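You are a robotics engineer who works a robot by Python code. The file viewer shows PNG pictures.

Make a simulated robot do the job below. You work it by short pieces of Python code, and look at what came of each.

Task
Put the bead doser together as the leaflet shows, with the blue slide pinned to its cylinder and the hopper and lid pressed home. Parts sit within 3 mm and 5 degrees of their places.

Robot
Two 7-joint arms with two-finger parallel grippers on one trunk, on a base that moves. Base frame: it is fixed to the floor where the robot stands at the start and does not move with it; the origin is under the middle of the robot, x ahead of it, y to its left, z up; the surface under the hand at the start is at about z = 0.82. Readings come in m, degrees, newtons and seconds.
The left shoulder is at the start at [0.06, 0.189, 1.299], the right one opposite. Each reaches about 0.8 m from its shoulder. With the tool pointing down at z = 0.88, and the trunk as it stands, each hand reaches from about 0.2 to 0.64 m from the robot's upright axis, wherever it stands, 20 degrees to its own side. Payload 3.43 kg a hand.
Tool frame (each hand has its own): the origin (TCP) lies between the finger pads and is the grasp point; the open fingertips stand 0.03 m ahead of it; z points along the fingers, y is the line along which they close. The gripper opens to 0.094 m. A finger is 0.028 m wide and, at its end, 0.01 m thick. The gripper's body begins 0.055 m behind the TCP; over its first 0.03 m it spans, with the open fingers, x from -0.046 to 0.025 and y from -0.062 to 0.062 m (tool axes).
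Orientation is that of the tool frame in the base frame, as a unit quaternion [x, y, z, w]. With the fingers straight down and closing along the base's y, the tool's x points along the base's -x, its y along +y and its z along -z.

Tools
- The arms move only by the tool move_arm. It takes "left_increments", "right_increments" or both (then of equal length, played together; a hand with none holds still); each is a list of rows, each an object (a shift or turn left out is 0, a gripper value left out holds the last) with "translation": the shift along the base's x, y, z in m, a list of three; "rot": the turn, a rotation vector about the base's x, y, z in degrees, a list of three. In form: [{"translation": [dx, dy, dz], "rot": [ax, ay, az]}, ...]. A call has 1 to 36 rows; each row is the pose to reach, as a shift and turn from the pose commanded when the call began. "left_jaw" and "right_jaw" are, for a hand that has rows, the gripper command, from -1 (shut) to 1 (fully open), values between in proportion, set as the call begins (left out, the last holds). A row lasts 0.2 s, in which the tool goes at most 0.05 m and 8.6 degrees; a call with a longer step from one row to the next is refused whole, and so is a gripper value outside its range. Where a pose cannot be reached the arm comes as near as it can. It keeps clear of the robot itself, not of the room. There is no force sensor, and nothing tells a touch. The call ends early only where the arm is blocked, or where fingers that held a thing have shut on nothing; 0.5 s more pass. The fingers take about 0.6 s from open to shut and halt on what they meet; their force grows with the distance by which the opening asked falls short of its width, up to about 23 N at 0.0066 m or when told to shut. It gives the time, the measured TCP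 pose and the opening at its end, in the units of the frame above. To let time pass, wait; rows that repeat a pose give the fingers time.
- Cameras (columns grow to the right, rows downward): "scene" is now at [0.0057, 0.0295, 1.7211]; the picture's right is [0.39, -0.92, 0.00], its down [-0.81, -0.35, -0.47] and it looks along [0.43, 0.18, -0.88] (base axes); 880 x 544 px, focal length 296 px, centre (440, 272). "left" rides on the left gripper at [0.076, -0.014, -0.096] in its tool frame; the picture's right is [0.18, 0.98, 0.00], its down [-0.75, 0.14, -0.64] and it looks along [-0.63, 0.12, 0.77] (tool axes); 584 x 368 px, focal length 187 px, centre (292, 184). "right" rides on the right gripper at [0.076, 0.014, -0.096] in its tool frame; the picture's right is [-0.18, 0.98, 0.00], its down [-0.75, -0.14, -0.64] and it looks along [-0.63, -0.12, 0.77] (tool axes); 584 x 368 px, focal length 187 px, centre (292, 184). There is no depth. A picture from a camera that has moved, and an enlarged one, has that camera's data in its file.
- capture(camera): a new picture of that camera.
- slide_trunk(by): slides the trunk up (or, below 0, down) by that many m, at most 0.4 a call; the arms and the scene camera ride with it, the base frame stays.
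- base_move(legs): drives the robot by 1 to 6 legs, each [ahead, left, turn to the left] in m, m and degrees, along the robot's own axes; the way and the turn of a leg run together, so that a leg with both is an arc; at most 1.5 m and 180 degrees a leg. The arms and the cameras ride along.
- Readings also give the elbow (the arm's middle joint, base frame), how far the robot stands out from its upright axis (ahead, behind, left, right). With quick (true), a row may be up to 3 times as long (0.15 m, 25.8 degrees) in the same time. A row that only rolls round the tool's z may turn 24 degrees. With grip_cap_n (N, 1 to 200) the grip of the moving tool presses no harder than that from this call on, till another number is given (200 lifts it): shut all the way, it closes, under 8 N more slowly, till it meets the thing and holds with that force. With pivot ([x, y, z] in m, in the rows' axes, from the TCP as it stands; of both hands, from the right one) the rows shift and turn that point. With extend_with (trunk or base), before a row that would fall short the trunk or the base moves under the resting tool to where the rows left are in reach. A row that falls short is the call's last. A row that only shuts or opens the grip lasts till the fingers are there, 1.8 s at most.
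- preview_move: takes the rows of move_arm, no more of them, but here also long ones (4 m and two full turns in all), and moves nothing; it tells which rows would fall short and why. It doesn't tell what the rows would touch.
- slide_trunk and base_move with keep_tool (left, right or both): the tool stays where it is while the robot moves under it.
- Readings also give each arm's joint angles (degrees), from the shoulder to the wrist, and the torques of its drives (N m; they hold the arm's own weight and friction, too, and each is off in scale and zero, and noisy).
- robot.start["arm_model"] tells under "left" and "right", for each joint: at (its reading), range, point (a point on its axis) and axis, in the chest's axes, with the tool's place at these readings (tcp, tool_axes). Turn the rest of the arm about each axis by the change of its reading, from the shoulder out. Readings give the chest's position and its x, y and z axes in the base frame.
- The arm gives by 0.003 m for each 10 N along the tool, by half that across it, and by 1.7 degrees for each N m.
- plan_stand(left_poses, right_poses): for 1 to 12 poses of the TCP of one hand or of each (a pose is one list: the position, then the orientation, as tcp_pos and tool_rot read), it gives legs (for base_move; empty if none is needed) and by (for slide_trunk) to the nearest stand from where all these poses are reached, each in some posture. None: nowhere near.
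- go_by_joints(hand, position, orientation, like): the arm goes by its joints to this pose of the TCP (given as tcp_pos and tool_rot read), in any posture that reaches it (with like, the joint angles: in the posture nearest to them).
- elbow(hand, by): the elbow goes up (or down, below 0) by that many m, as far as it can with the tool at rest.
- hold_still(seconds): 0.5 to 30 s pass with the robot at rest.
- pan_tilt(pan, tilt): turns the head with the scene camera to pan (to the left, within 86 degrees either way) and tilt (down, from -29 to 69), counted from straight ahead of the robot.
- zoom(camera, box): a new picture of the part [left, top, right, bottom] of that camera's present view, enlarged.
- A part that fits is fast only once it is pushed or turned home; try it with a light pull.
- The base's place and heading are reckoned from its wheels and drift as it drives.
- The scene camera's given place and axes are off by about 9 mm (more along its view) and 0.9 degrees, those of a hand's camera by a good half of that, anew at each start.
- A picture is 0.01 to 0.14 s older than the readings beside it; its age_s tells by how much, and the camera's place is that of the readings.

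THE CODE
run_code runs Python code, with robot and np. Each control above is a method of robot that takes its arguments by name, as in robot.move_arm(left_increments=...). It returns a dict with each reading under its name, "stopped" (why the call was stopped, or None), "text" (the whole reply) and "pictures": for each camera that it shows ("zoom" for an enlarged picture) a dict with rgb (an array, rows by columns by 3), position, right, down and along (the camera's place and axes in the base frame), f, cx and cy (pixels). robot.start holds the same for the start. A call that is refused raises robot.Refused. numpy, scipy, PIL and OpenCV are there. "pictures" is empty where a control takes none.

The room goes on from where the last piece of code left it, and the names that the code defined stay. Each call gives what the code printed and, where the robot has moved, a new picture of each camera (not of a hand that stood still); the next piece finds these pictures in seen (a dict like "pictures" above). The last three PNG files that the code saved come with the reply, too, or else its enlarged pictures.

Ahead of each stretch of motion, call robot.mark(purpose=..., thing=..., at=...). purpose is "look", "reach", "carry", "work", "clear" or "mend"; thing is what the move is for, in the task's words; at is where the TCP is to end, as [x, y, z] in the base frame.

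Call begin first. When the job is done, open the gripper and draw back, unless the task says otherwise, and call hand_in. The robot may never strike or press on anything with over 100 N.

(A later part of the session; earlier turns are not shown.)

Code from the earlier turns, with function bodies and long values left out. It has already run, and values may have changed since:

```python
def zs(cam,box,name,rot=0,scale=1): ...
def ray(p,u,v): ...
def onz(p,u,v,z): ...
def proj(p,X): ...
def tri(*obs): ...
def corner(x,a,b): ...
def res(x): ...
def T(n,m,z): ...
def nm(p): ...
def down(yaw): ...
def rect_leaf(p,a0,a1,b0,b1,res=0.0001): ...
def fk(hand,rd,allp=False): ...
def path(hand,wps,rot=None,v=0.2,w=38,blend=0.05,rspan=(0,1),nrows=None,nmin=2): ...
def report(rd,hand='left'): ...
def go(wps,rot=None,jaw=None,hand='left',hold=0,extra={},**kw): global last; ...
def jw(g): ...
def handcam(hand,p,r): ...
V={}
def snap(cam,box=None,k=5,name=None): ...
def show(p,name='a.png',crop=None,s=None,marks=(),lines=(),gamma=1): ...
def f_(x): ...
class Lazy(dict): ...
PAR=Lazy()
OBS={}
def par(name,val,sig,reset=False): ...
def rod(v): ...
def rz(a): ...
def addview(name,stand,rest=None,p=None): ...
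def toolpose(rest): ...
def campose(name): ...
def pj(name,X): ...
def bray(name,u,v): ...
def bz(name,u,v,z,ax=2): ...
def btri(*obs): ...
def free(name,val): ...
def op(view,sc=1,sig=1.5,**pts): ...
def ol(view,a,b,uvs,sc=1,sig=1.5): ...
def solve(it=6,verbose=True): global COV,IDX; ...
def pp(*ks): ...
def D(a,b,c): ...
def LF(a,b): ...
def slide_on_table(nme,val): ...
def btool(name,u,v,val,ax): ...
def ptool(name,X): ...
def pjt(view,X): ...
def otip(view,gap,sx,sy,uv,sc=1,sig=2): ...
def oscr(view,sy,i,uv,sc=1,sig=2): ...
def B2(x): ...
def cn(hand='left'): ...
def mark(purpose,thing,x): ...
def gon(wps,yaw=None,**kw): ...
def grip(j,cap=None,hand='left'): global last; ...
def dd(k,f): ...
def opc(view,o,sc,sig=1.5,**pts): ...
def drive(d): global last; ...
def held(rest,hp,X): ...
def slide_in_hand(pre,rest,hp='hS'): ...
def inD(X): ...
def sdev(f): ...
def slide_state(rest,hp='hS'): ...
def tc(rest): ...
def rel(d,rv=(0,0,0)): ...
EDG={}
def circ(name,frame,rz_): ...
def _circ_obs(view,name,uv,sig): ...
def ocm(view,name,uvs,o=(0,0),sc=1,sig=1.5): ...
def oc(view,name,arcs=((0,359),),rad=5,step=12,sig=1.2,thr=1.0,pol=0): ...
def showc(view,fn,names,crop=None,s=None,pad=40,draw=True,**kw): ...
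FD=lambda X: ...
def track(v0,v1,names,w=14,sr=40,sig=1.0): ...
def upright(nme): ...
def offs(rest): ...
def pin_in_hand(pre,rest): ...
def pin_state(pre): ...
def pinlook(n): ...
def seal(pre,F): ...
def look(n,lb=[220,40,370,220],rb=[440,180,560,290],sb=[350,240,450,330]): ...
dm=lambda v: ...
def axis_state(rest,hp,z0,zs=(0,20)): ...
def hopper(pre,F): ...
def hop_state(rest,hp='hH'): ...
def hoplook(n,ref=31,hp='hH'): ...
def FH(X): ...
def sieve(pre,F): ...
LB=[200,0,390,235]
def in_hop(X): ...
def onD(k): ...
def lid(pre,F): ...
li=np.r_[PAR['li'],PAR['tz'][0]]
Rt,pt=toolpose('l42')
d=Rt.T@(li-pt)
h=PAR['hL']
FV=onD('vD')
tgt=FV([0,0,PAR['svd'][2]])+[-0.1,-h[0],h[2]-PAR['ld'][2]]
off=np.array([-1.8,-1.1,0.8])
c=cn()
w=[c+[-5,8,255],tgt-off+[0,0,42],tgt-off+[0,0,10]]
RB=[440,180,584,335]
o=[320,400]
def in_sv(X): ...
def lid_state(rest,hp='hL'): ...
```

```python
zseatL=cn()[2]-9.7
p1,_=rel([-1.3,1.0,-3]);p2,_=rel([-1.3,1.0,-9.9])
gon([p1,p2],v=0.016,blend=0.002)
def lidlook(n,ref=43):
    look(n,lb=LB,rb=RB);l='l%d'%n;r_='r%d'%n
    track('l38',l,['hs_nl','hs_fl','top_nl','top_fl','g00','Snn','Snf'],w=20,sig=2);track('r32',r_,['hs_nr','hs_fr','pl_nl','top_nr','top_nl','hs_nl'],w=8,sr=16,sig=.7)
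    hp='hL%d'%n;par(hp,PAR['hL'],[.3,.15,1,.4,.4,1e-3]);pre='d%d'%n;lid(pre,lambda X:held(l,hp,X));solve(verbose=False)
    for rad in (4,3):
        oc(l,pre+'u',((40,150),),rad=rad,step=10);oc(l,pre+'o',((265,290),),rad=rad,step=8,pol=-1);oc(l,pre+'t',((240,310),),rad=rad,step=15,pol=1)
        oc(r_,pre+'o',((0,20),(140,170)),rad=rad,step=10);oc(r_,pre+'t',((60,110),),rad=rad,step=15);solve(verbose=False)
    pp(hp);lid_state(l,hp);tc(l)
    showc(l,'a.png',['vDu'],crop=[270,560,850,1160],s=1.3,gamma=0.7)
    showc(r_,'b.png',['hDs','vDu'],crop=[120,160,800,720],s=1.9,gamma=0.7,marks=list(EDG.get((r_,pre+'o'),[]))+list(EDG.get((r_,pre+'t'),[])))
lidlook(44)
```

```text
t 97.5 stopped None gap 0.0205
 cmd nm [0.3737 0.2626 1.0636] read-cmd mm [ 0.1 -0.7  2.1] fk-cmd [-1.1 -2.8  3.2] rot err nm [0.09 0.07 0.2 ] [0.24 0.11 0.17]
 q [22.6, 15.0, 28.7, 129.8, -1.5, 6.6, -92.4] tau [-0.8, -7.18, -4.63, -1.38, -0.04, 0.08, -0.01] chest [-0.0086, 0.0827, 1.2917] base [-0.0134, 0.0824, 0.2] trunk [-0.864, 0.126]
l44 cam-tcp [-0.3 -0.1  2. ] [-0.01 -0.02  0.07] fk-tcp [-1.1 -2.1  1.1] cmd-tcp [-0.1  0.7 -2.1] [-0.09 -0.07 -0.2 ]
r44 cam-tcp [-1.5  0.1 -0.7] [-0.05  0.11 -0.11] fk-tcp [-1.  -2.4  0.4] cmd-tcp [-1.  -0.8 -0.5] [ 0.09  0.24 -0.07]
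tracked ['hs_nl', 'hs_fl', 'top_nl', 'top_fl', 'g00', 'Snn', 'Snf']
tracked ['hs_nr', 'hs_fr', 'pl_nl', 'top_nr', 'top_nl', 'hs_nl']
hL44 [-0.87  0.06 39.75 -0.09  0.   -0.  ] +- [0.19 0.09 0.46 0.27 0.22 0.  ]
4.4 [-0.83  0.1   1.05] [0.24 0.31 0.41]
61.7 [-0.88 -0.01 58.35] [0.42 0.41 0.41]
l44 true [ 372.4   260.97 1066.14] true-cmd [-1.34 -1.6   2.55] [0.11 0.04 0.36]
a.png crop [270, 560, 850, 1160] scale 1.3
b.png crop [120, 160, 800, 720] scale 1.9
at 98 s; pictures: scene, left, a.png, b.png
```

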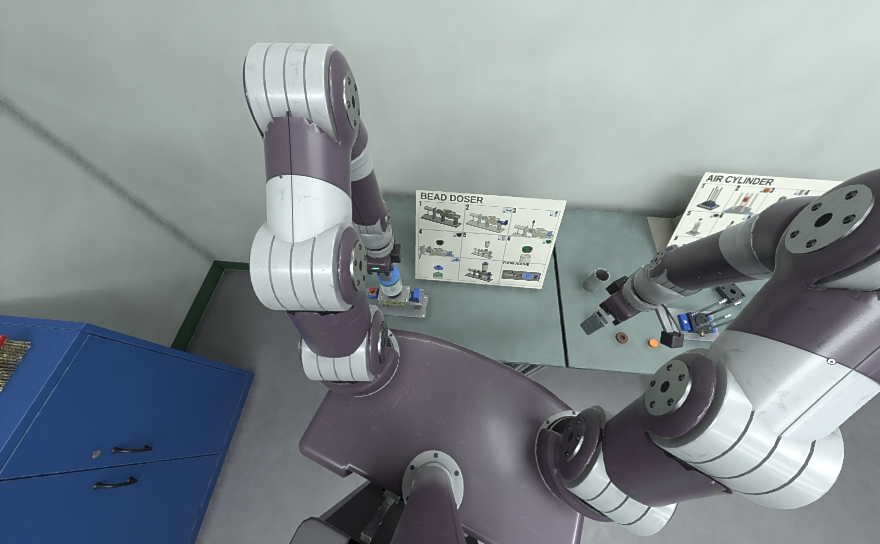

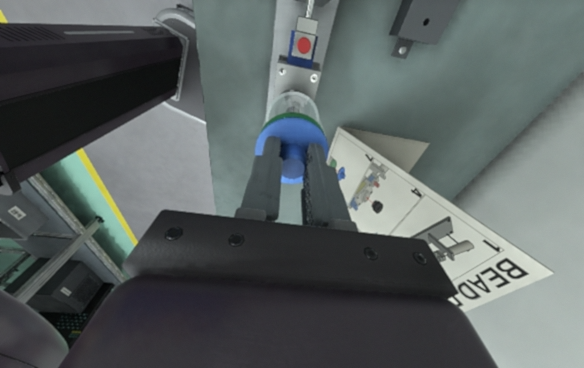

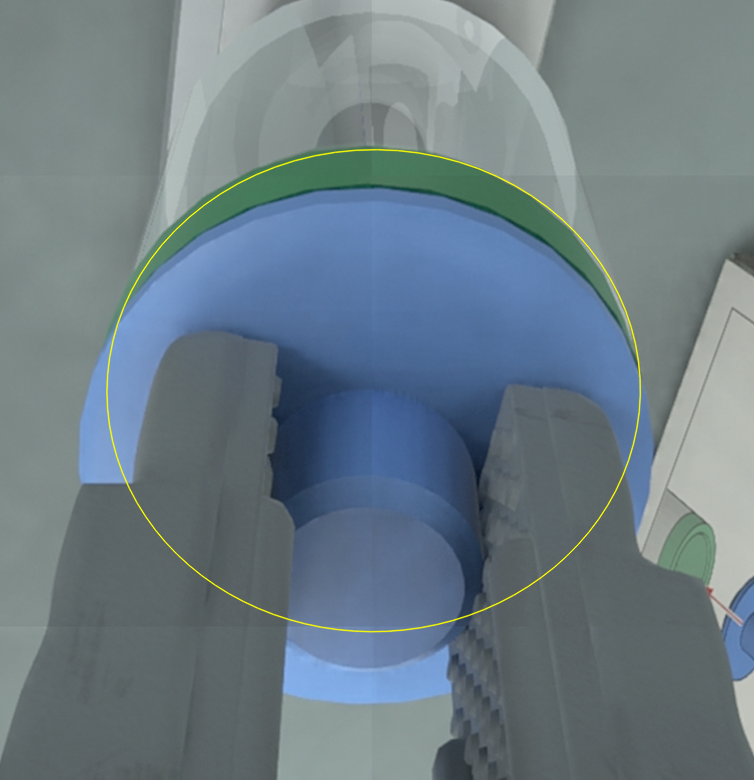

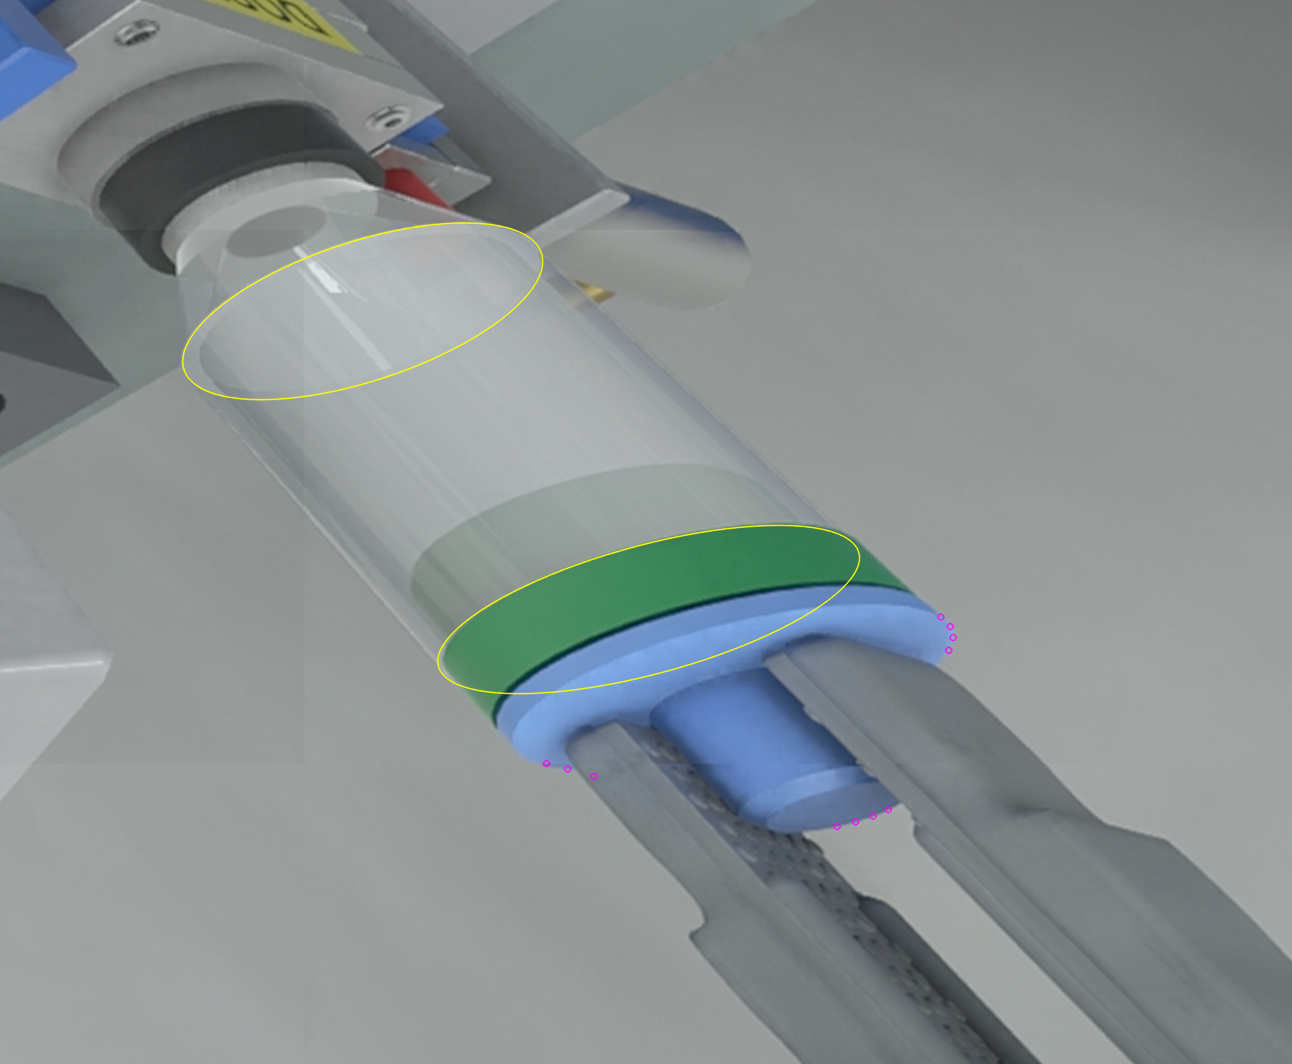

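```python
mark('work','lid',cn())
p1,_=rel([0.6,0,-9]);gon([p1],nrows=4,hold=2)
lidlook(45)
```

```text
t 98.8 stopped None gap 0.0205
 cmd nm [0.3743 0.2626 1.0546] read-cmd mm [ 0.2 -0.4  8.8] fk-cmd [-1.2 -1.3 10.2] rot err nm [ 0.23 -0.12  0.11] [ 0.28 -0.09  0.17]
 q [22.8, 15.6, 28.8, 129.2, -1.5, 6.4, -92.6] tau [-0.31, -2.81, -1.22, 0.13, 0.12, -0.21, -0.04] chest [-0.011, 0.0822, 1.2912] base [-0.0134, 0.0824, 0.2] trunk [-0.864, 0.126]
l45 cam-tcp [-0.4  0.1  1.3] [-0.04  0.06  0.02] fk-tcp [-1.4 -0.8  1.4] cmd-tcp [-0.2  0.4 -8.8] [-0.23  0.12 -0.11]
r45 cam-tcp [ 0.3  0.8 -0.5] [ 0.03 -0.05 -0.13] fk-tcp [-1.  -0.  -0.2] cmd-tcp [ 1.1  1.2 -0.2] [-0.03  0.23 -0.07]
tracked ['hs_nl', 'hs_fl', 'top_nl', 'top_fl', 'g00', 'Snn', 'Snf']
tracked ['hs_nr', 'hs_fr', 'pl_nl', 'top_nr', 'top_nl', 'hs_nl']
hL45 [-0.85  0.   39.45 -0.07  0.05 -0.  ] +- [0.17 0.09 0.42 0.27 0.22 0.  ]
4.5 [-0.4   0.13 -0.03] [0.24 0.3  0.4 ]
61.8 [-0.56 -0.12 57.26] [0.41 0.41 0.4 ]
l45 true [ 372.82  260.92 1064.66] true-cmd [-1.52 -1.64 10.07] [ 0.2  -0.1   0.25]
a.png crop [270, 560, 850, 1160] scale 1.3
b.png crop [120, 160, 800, 720] scale 1.9
at 99 s; pictures: scene, a.png, b.png
```

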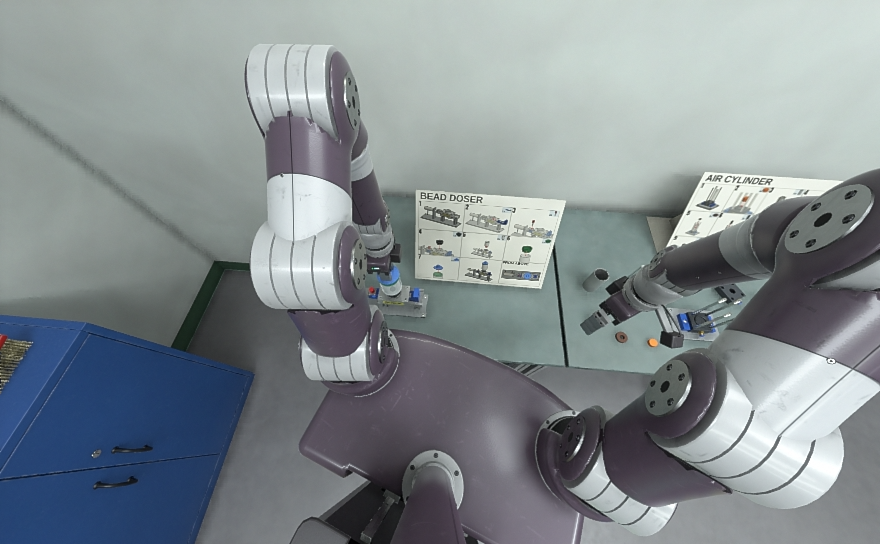

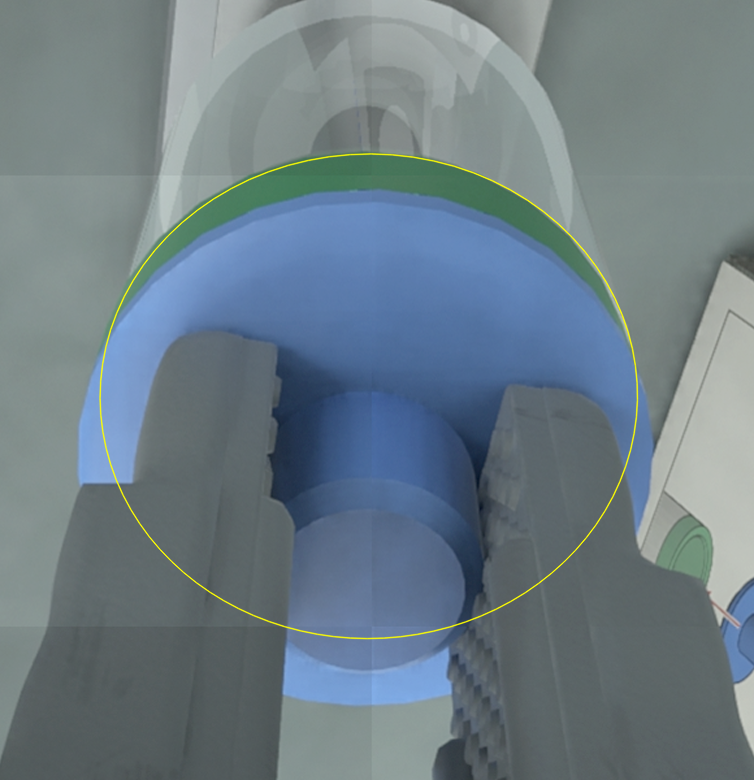

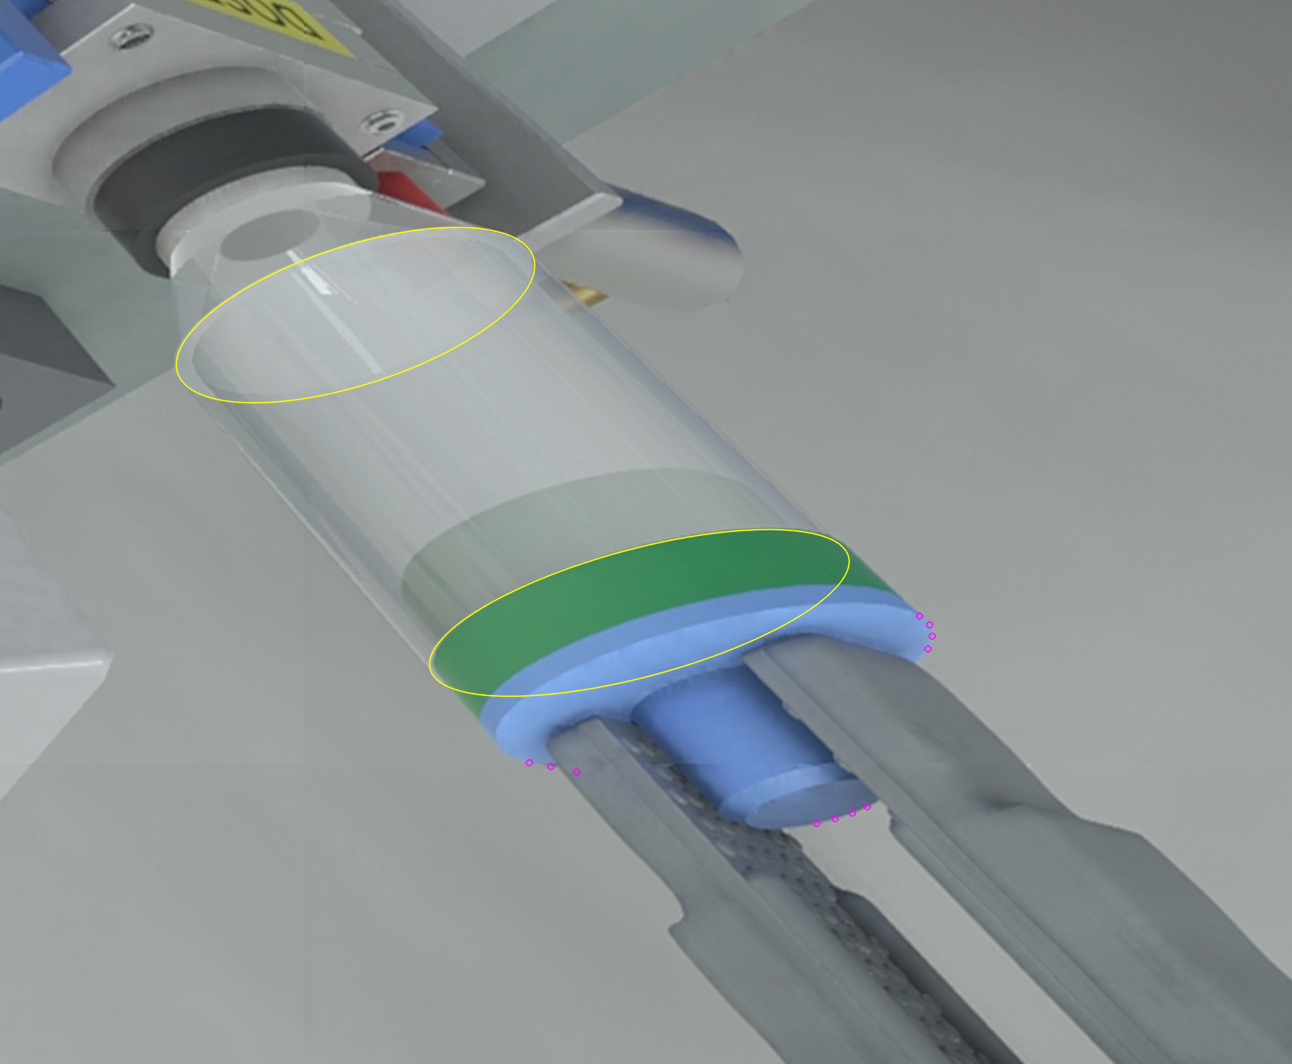

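```python
c=cn();gon([[c[0],c[1],1066.0]],nrows=4)
lidlook(46)
```

```text
t 100.1 stopped None gap 0.0205
 cmd nm [0.3743 0.2626 1.066 ] read-cmd mm [-0.4  0.1  0.7] fk-cmd [-1.2 -0.6  1. ] rot err nm [0.03 0.16 0.2 ] [0.2  0.02 0.17]
 q [22.9, 14.7, 28.5, 129.9, -1.1, 6.9, -93.1] tau [-0.4, -9.16, -6.27, -1.85, -0.05, 0.09, 0.01] chest [-0.009, 0.0837, 1.2902] base [-0.0134, 0.0824, 0.2] trunk [-0.864, 0.126]
l46 cam-tcp [-0.7  1.3  0.6] [ 0.03 -0.01  0.06] fk-tcp [-0.8 -0.7  0.3] cmd-tcp [ 0.4 -0.1 -0.7] [-0.03 -0.16 -0.2 ]
r46 cam-tcp [ 0.5 -0.2  0.3] [ 0.14  0.01 -0.13] fk-tcp [ 0.4 -2.2  0.2] cmd-tcp [ 0.1 -1.4 -0.1] [ 0.09  0.24 -0.07]
tracked ['hs_nl', 'hs_fl', 'top_nl', 'top_fl', 'g00', 'Snn', 'Snf']
tracked ['hs_nr', 'hs_fr', 'pl_nl', 'top_nr', 'top_nl', 'hs_nl']
hL46 [-0.88 -0.02 39.53 -0.02  0.03 -0.  ] +- [0.16 0.09 0.4  0.27 0.21 0.  ]
4.5 [-0.97  1.15  2.46] [0.24 0.3  0.4 ]
61.8 [-0.87  1.08 59.76] [0.41 0.41 0.4 ]
l46 true [ 372.4   262.06 1067.2 ] true-cmd [-1.94 -0.51  1.2 ] [0.04 0.12 0.36]
a.png crop [270, 560, 850, 1160] scale 1.3
b.png crop [120, 160, 800, 720] scale 1.9
at 100 s; pictures: scene, a.png, b.png
```

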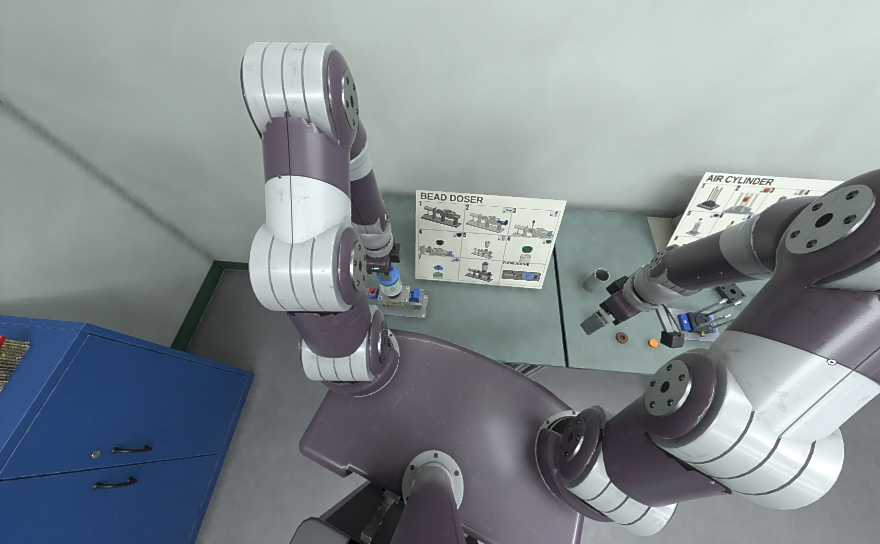

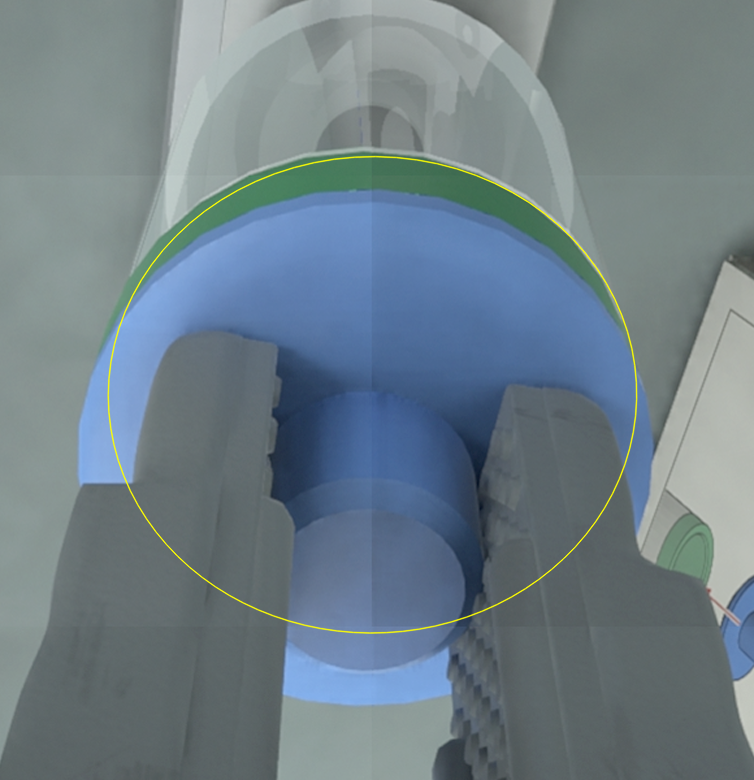

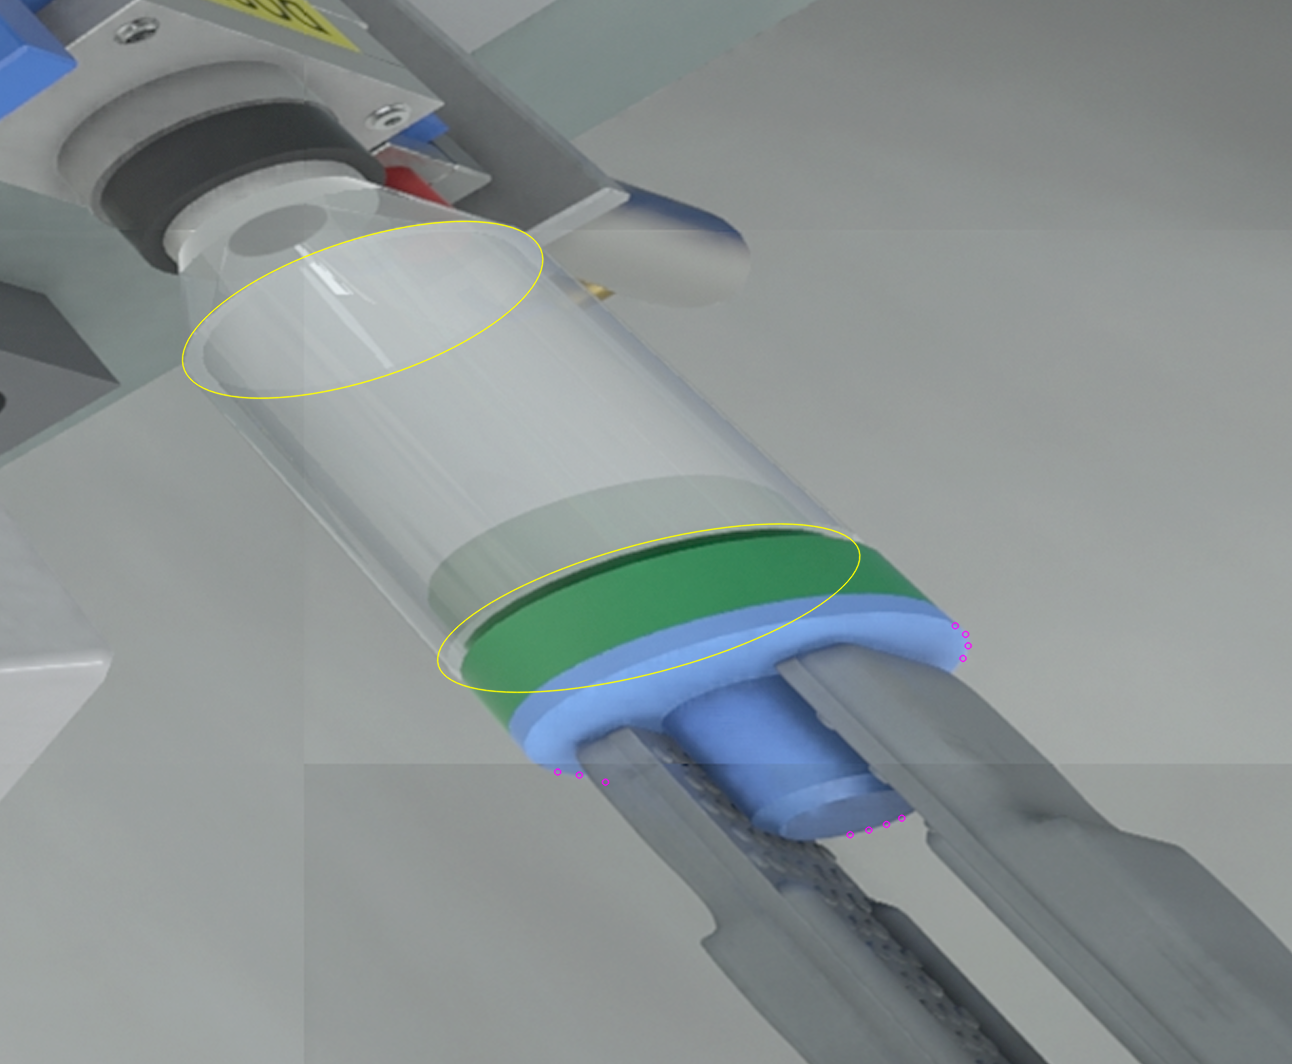

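```python
c=cn();gon([[c[0]+0.6,c[1]-1.1,1062.6]],nrows=3)
end=np.array([400,370,1150.])
mark('clear','lid',end)
grip(jw(0.06))
c=cn()
gon([c+[0,0,65],end],blend=0.03,v=0.16,jaw=1)
snap('left',[200,60,390,235],6,'l47');addview('l47',2)
snap('right',RB,6,'r47');addview('r47',2)
snap('scene',[350,240,450,330],6,'s47');addview('s47',2)
track('r32','r47',['hs_nr','hs_fr','pl_nl','top_nr','top_nl','hs_nl'],w=8,sr=16,sig=.7)
track('s21','s47',['hs_nr','hs_fr','hs_nl','pl_nr','pl_fr','g00'],w=7,sr=12,sig=.7)
par('dD',[0,0.3,205.3,0,0],[1.5,1.5,1.5,1,1]);lid('dD',onD('dD'));solve(verbose=False)
for rad in (4,2):
    oc('r47','dDo',((-10,20),(140,170)),rad=rad,step=10);oc('r47','dDo',((200,330),),rad=rad,step=20,pol=-1);oc('r47','dDt',((40,130),),rad=rad,step=15);oc('s47','dDo',((-90,0),(170,250)),rad=rad,step=15);solve(verbose=False)
pp('dD');print('expected lid z',PAR['vD'][2]+PAR['svd'][2]-PAR['ld'][2])
showc('r47','b.png',['hDs','vDu','dDo'],crop=[0,40,800,720],s=1.6,gamma=0.75,draw=False)
show(V['s47'],'c.png',s=2);show(V['l47'],'a.png',s=1)
```

```text
t 101.0 stopped None gap 0.0205
 cmd nm [0.3749 0.2615 1.0626] read-cmd mm [-0.2  0.1  2.1] fk-cmd [-0.7 -0.1  1.4] rot err nm [0.09 0.07 0.2 ] [0.21 0.13 0.17]
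 q [22.7, 15.3, 28.8, 129.4, -1.3, 6.6, -92.7] tau [-0.48, -9.42, -5.48, -1.05, 0.07, 0.03, -0.05] chest [-0.0087, 0.0838, 1.2903] base [-0.0134, 0.0824, 0.2] trunk [-0.864, 0.126]
t 101.6 stopped None gap 0.0593
 cmd nm [0.3749 0.2615 1.0626] read-cmd mm [0.3 0.6 1.7] fk-cmd [-0.7 -0.6  0.9] rot err nm [0.12 0.23 0.11] [0.24 0.13 0.17]
 q [22.6, 15.4, 28.8, 129.4, -1.6, 6.5, -92.3] tau [-0.07, -8.9, -5.81, -1.77, 0.1, 0.09, -0.06] chest [-0.0087, 0.0837, 1.2902] base [-0.0134, 0.0824, 0.2] trunk [-0.864, 0.126]
t 103.5 stopped None gap 0.0937
 cmd nm [0.4  0.37 1.15] read-cmd mm [0.7 3.3 2.1] fk-cmd [0.  2.1 2.4] rot err nm [-0.09 -0.07  0.2 ] [-0.05 -0.03  0.13]
 q [44.1, 10.2, 16.8, 122.9, 0.2, 30.1, -115.6] tau [-0.39, -9.25, -6.54, -3.09, -0.01, -0.04, -0.01] chest [-0.0093, 0.0849, 1.2915] base [-0.0134, 0.0824, 0.2] trunk [-0.864, 0.126]
l47 cam-tcp [-0.3  0.5 -0.2] [-0.    0.02  0.09] fk-tcp [-0.7 -1.1  0.3] cmd-tcp [-0.7 -3.3 -2.1] [ 0.09  0.07 -0.2 ]
r47 cam-tcp [ 0.2 -0.4  0.8] [ 0.06  0.08 -0.15] fk-tcp [-0.5 -1.1  0.9] cmd-tcp [-0.1 -1.9  0.1] [ 0.09  0.24 -0.07]
tracked ['hs_nr', 'hs_fr', 'pl_nl', 'top_nr', 'top_nl', 'hs_nl']
tracked ['hs_nr', 'hs_fr', 'hs_nl', 'pl_nr', 'pl_fr', 'g00']
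dD [  0.35   0.63 205.41   0.3   -0.07] +- [0.33 0.37 0.37 0.38 0.45]
expected lid z 205.27406080634097
b.png crop [0, 40, 800, 720] scale 1.6
c.png crop [0, 0, 600, 540] scale 2
a.png crop [0, 0, 1140, 1050] scale 1
at 104 s; pictures: scene, left, b.png, c.png, a.png
```

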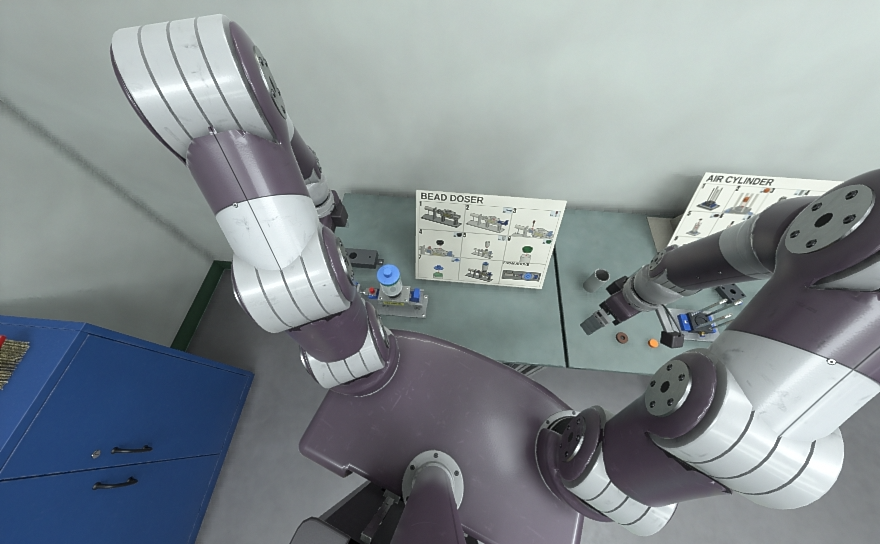

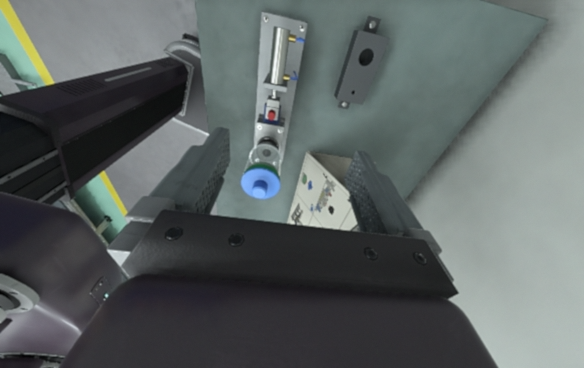

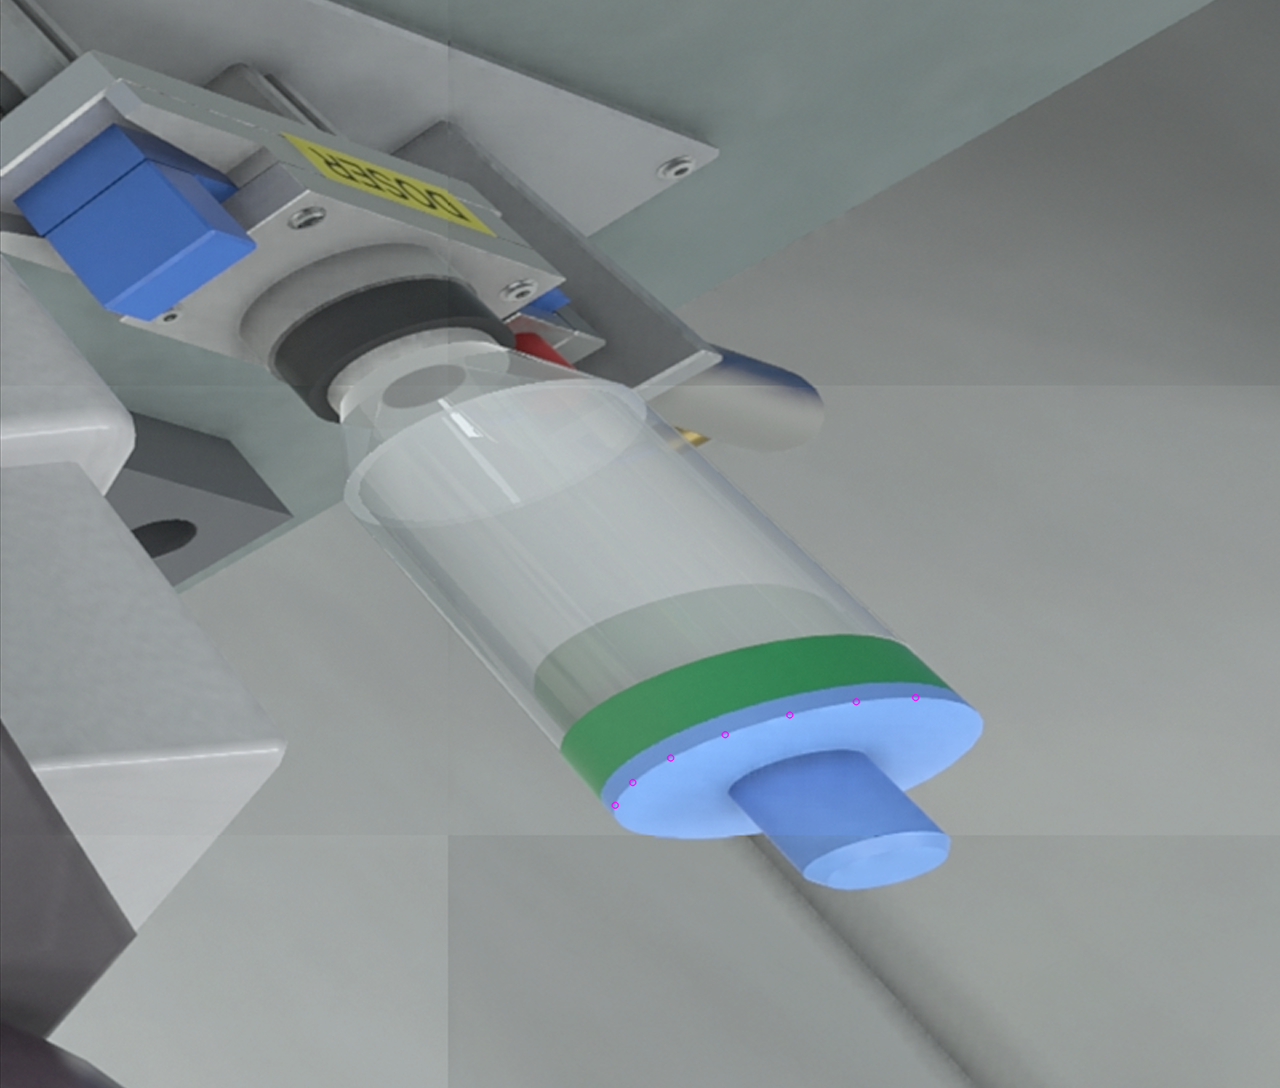

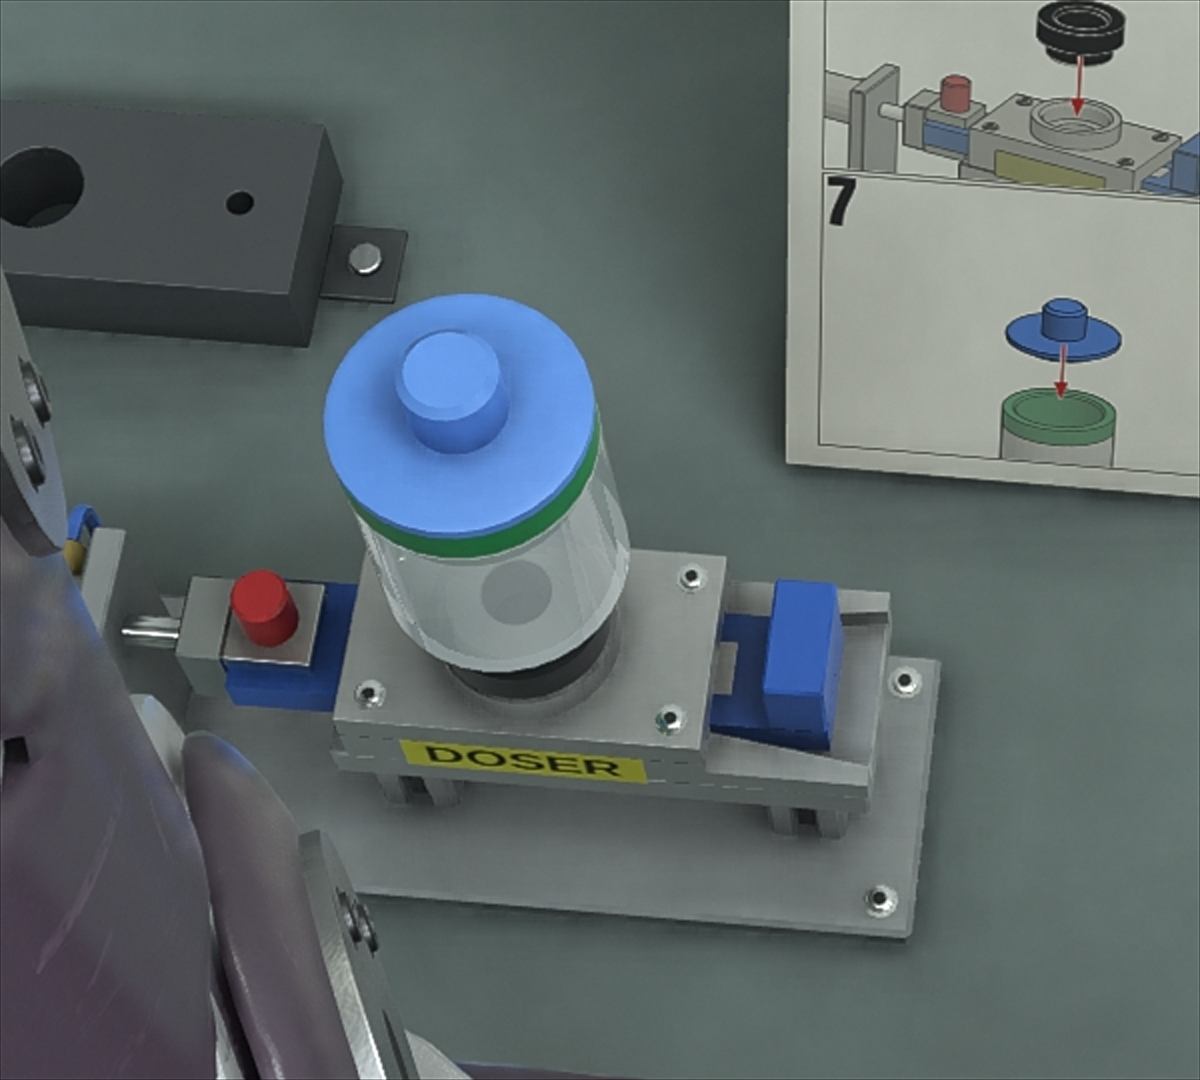

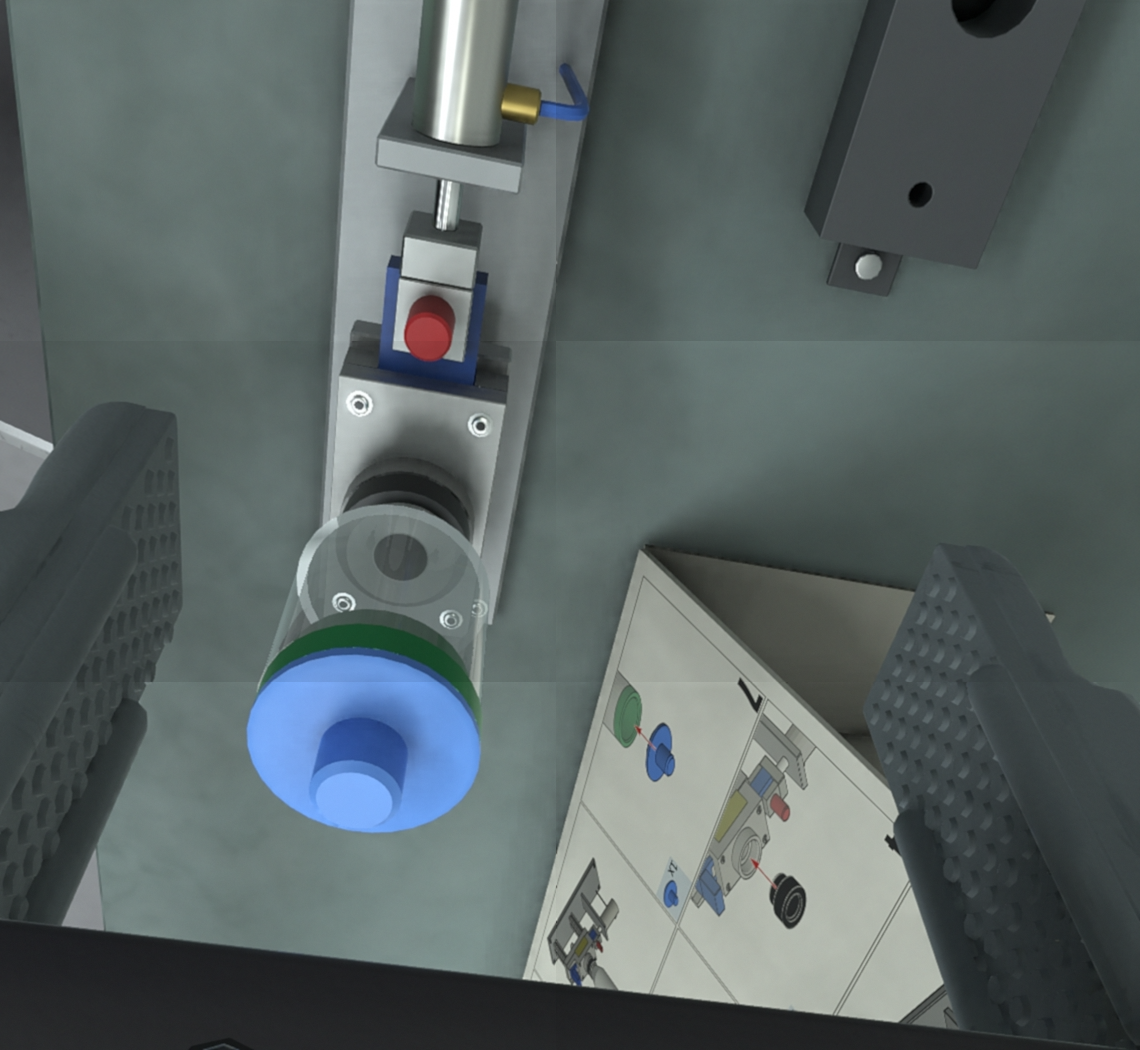

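Request:
hand_in()

```text
Handed in.
```

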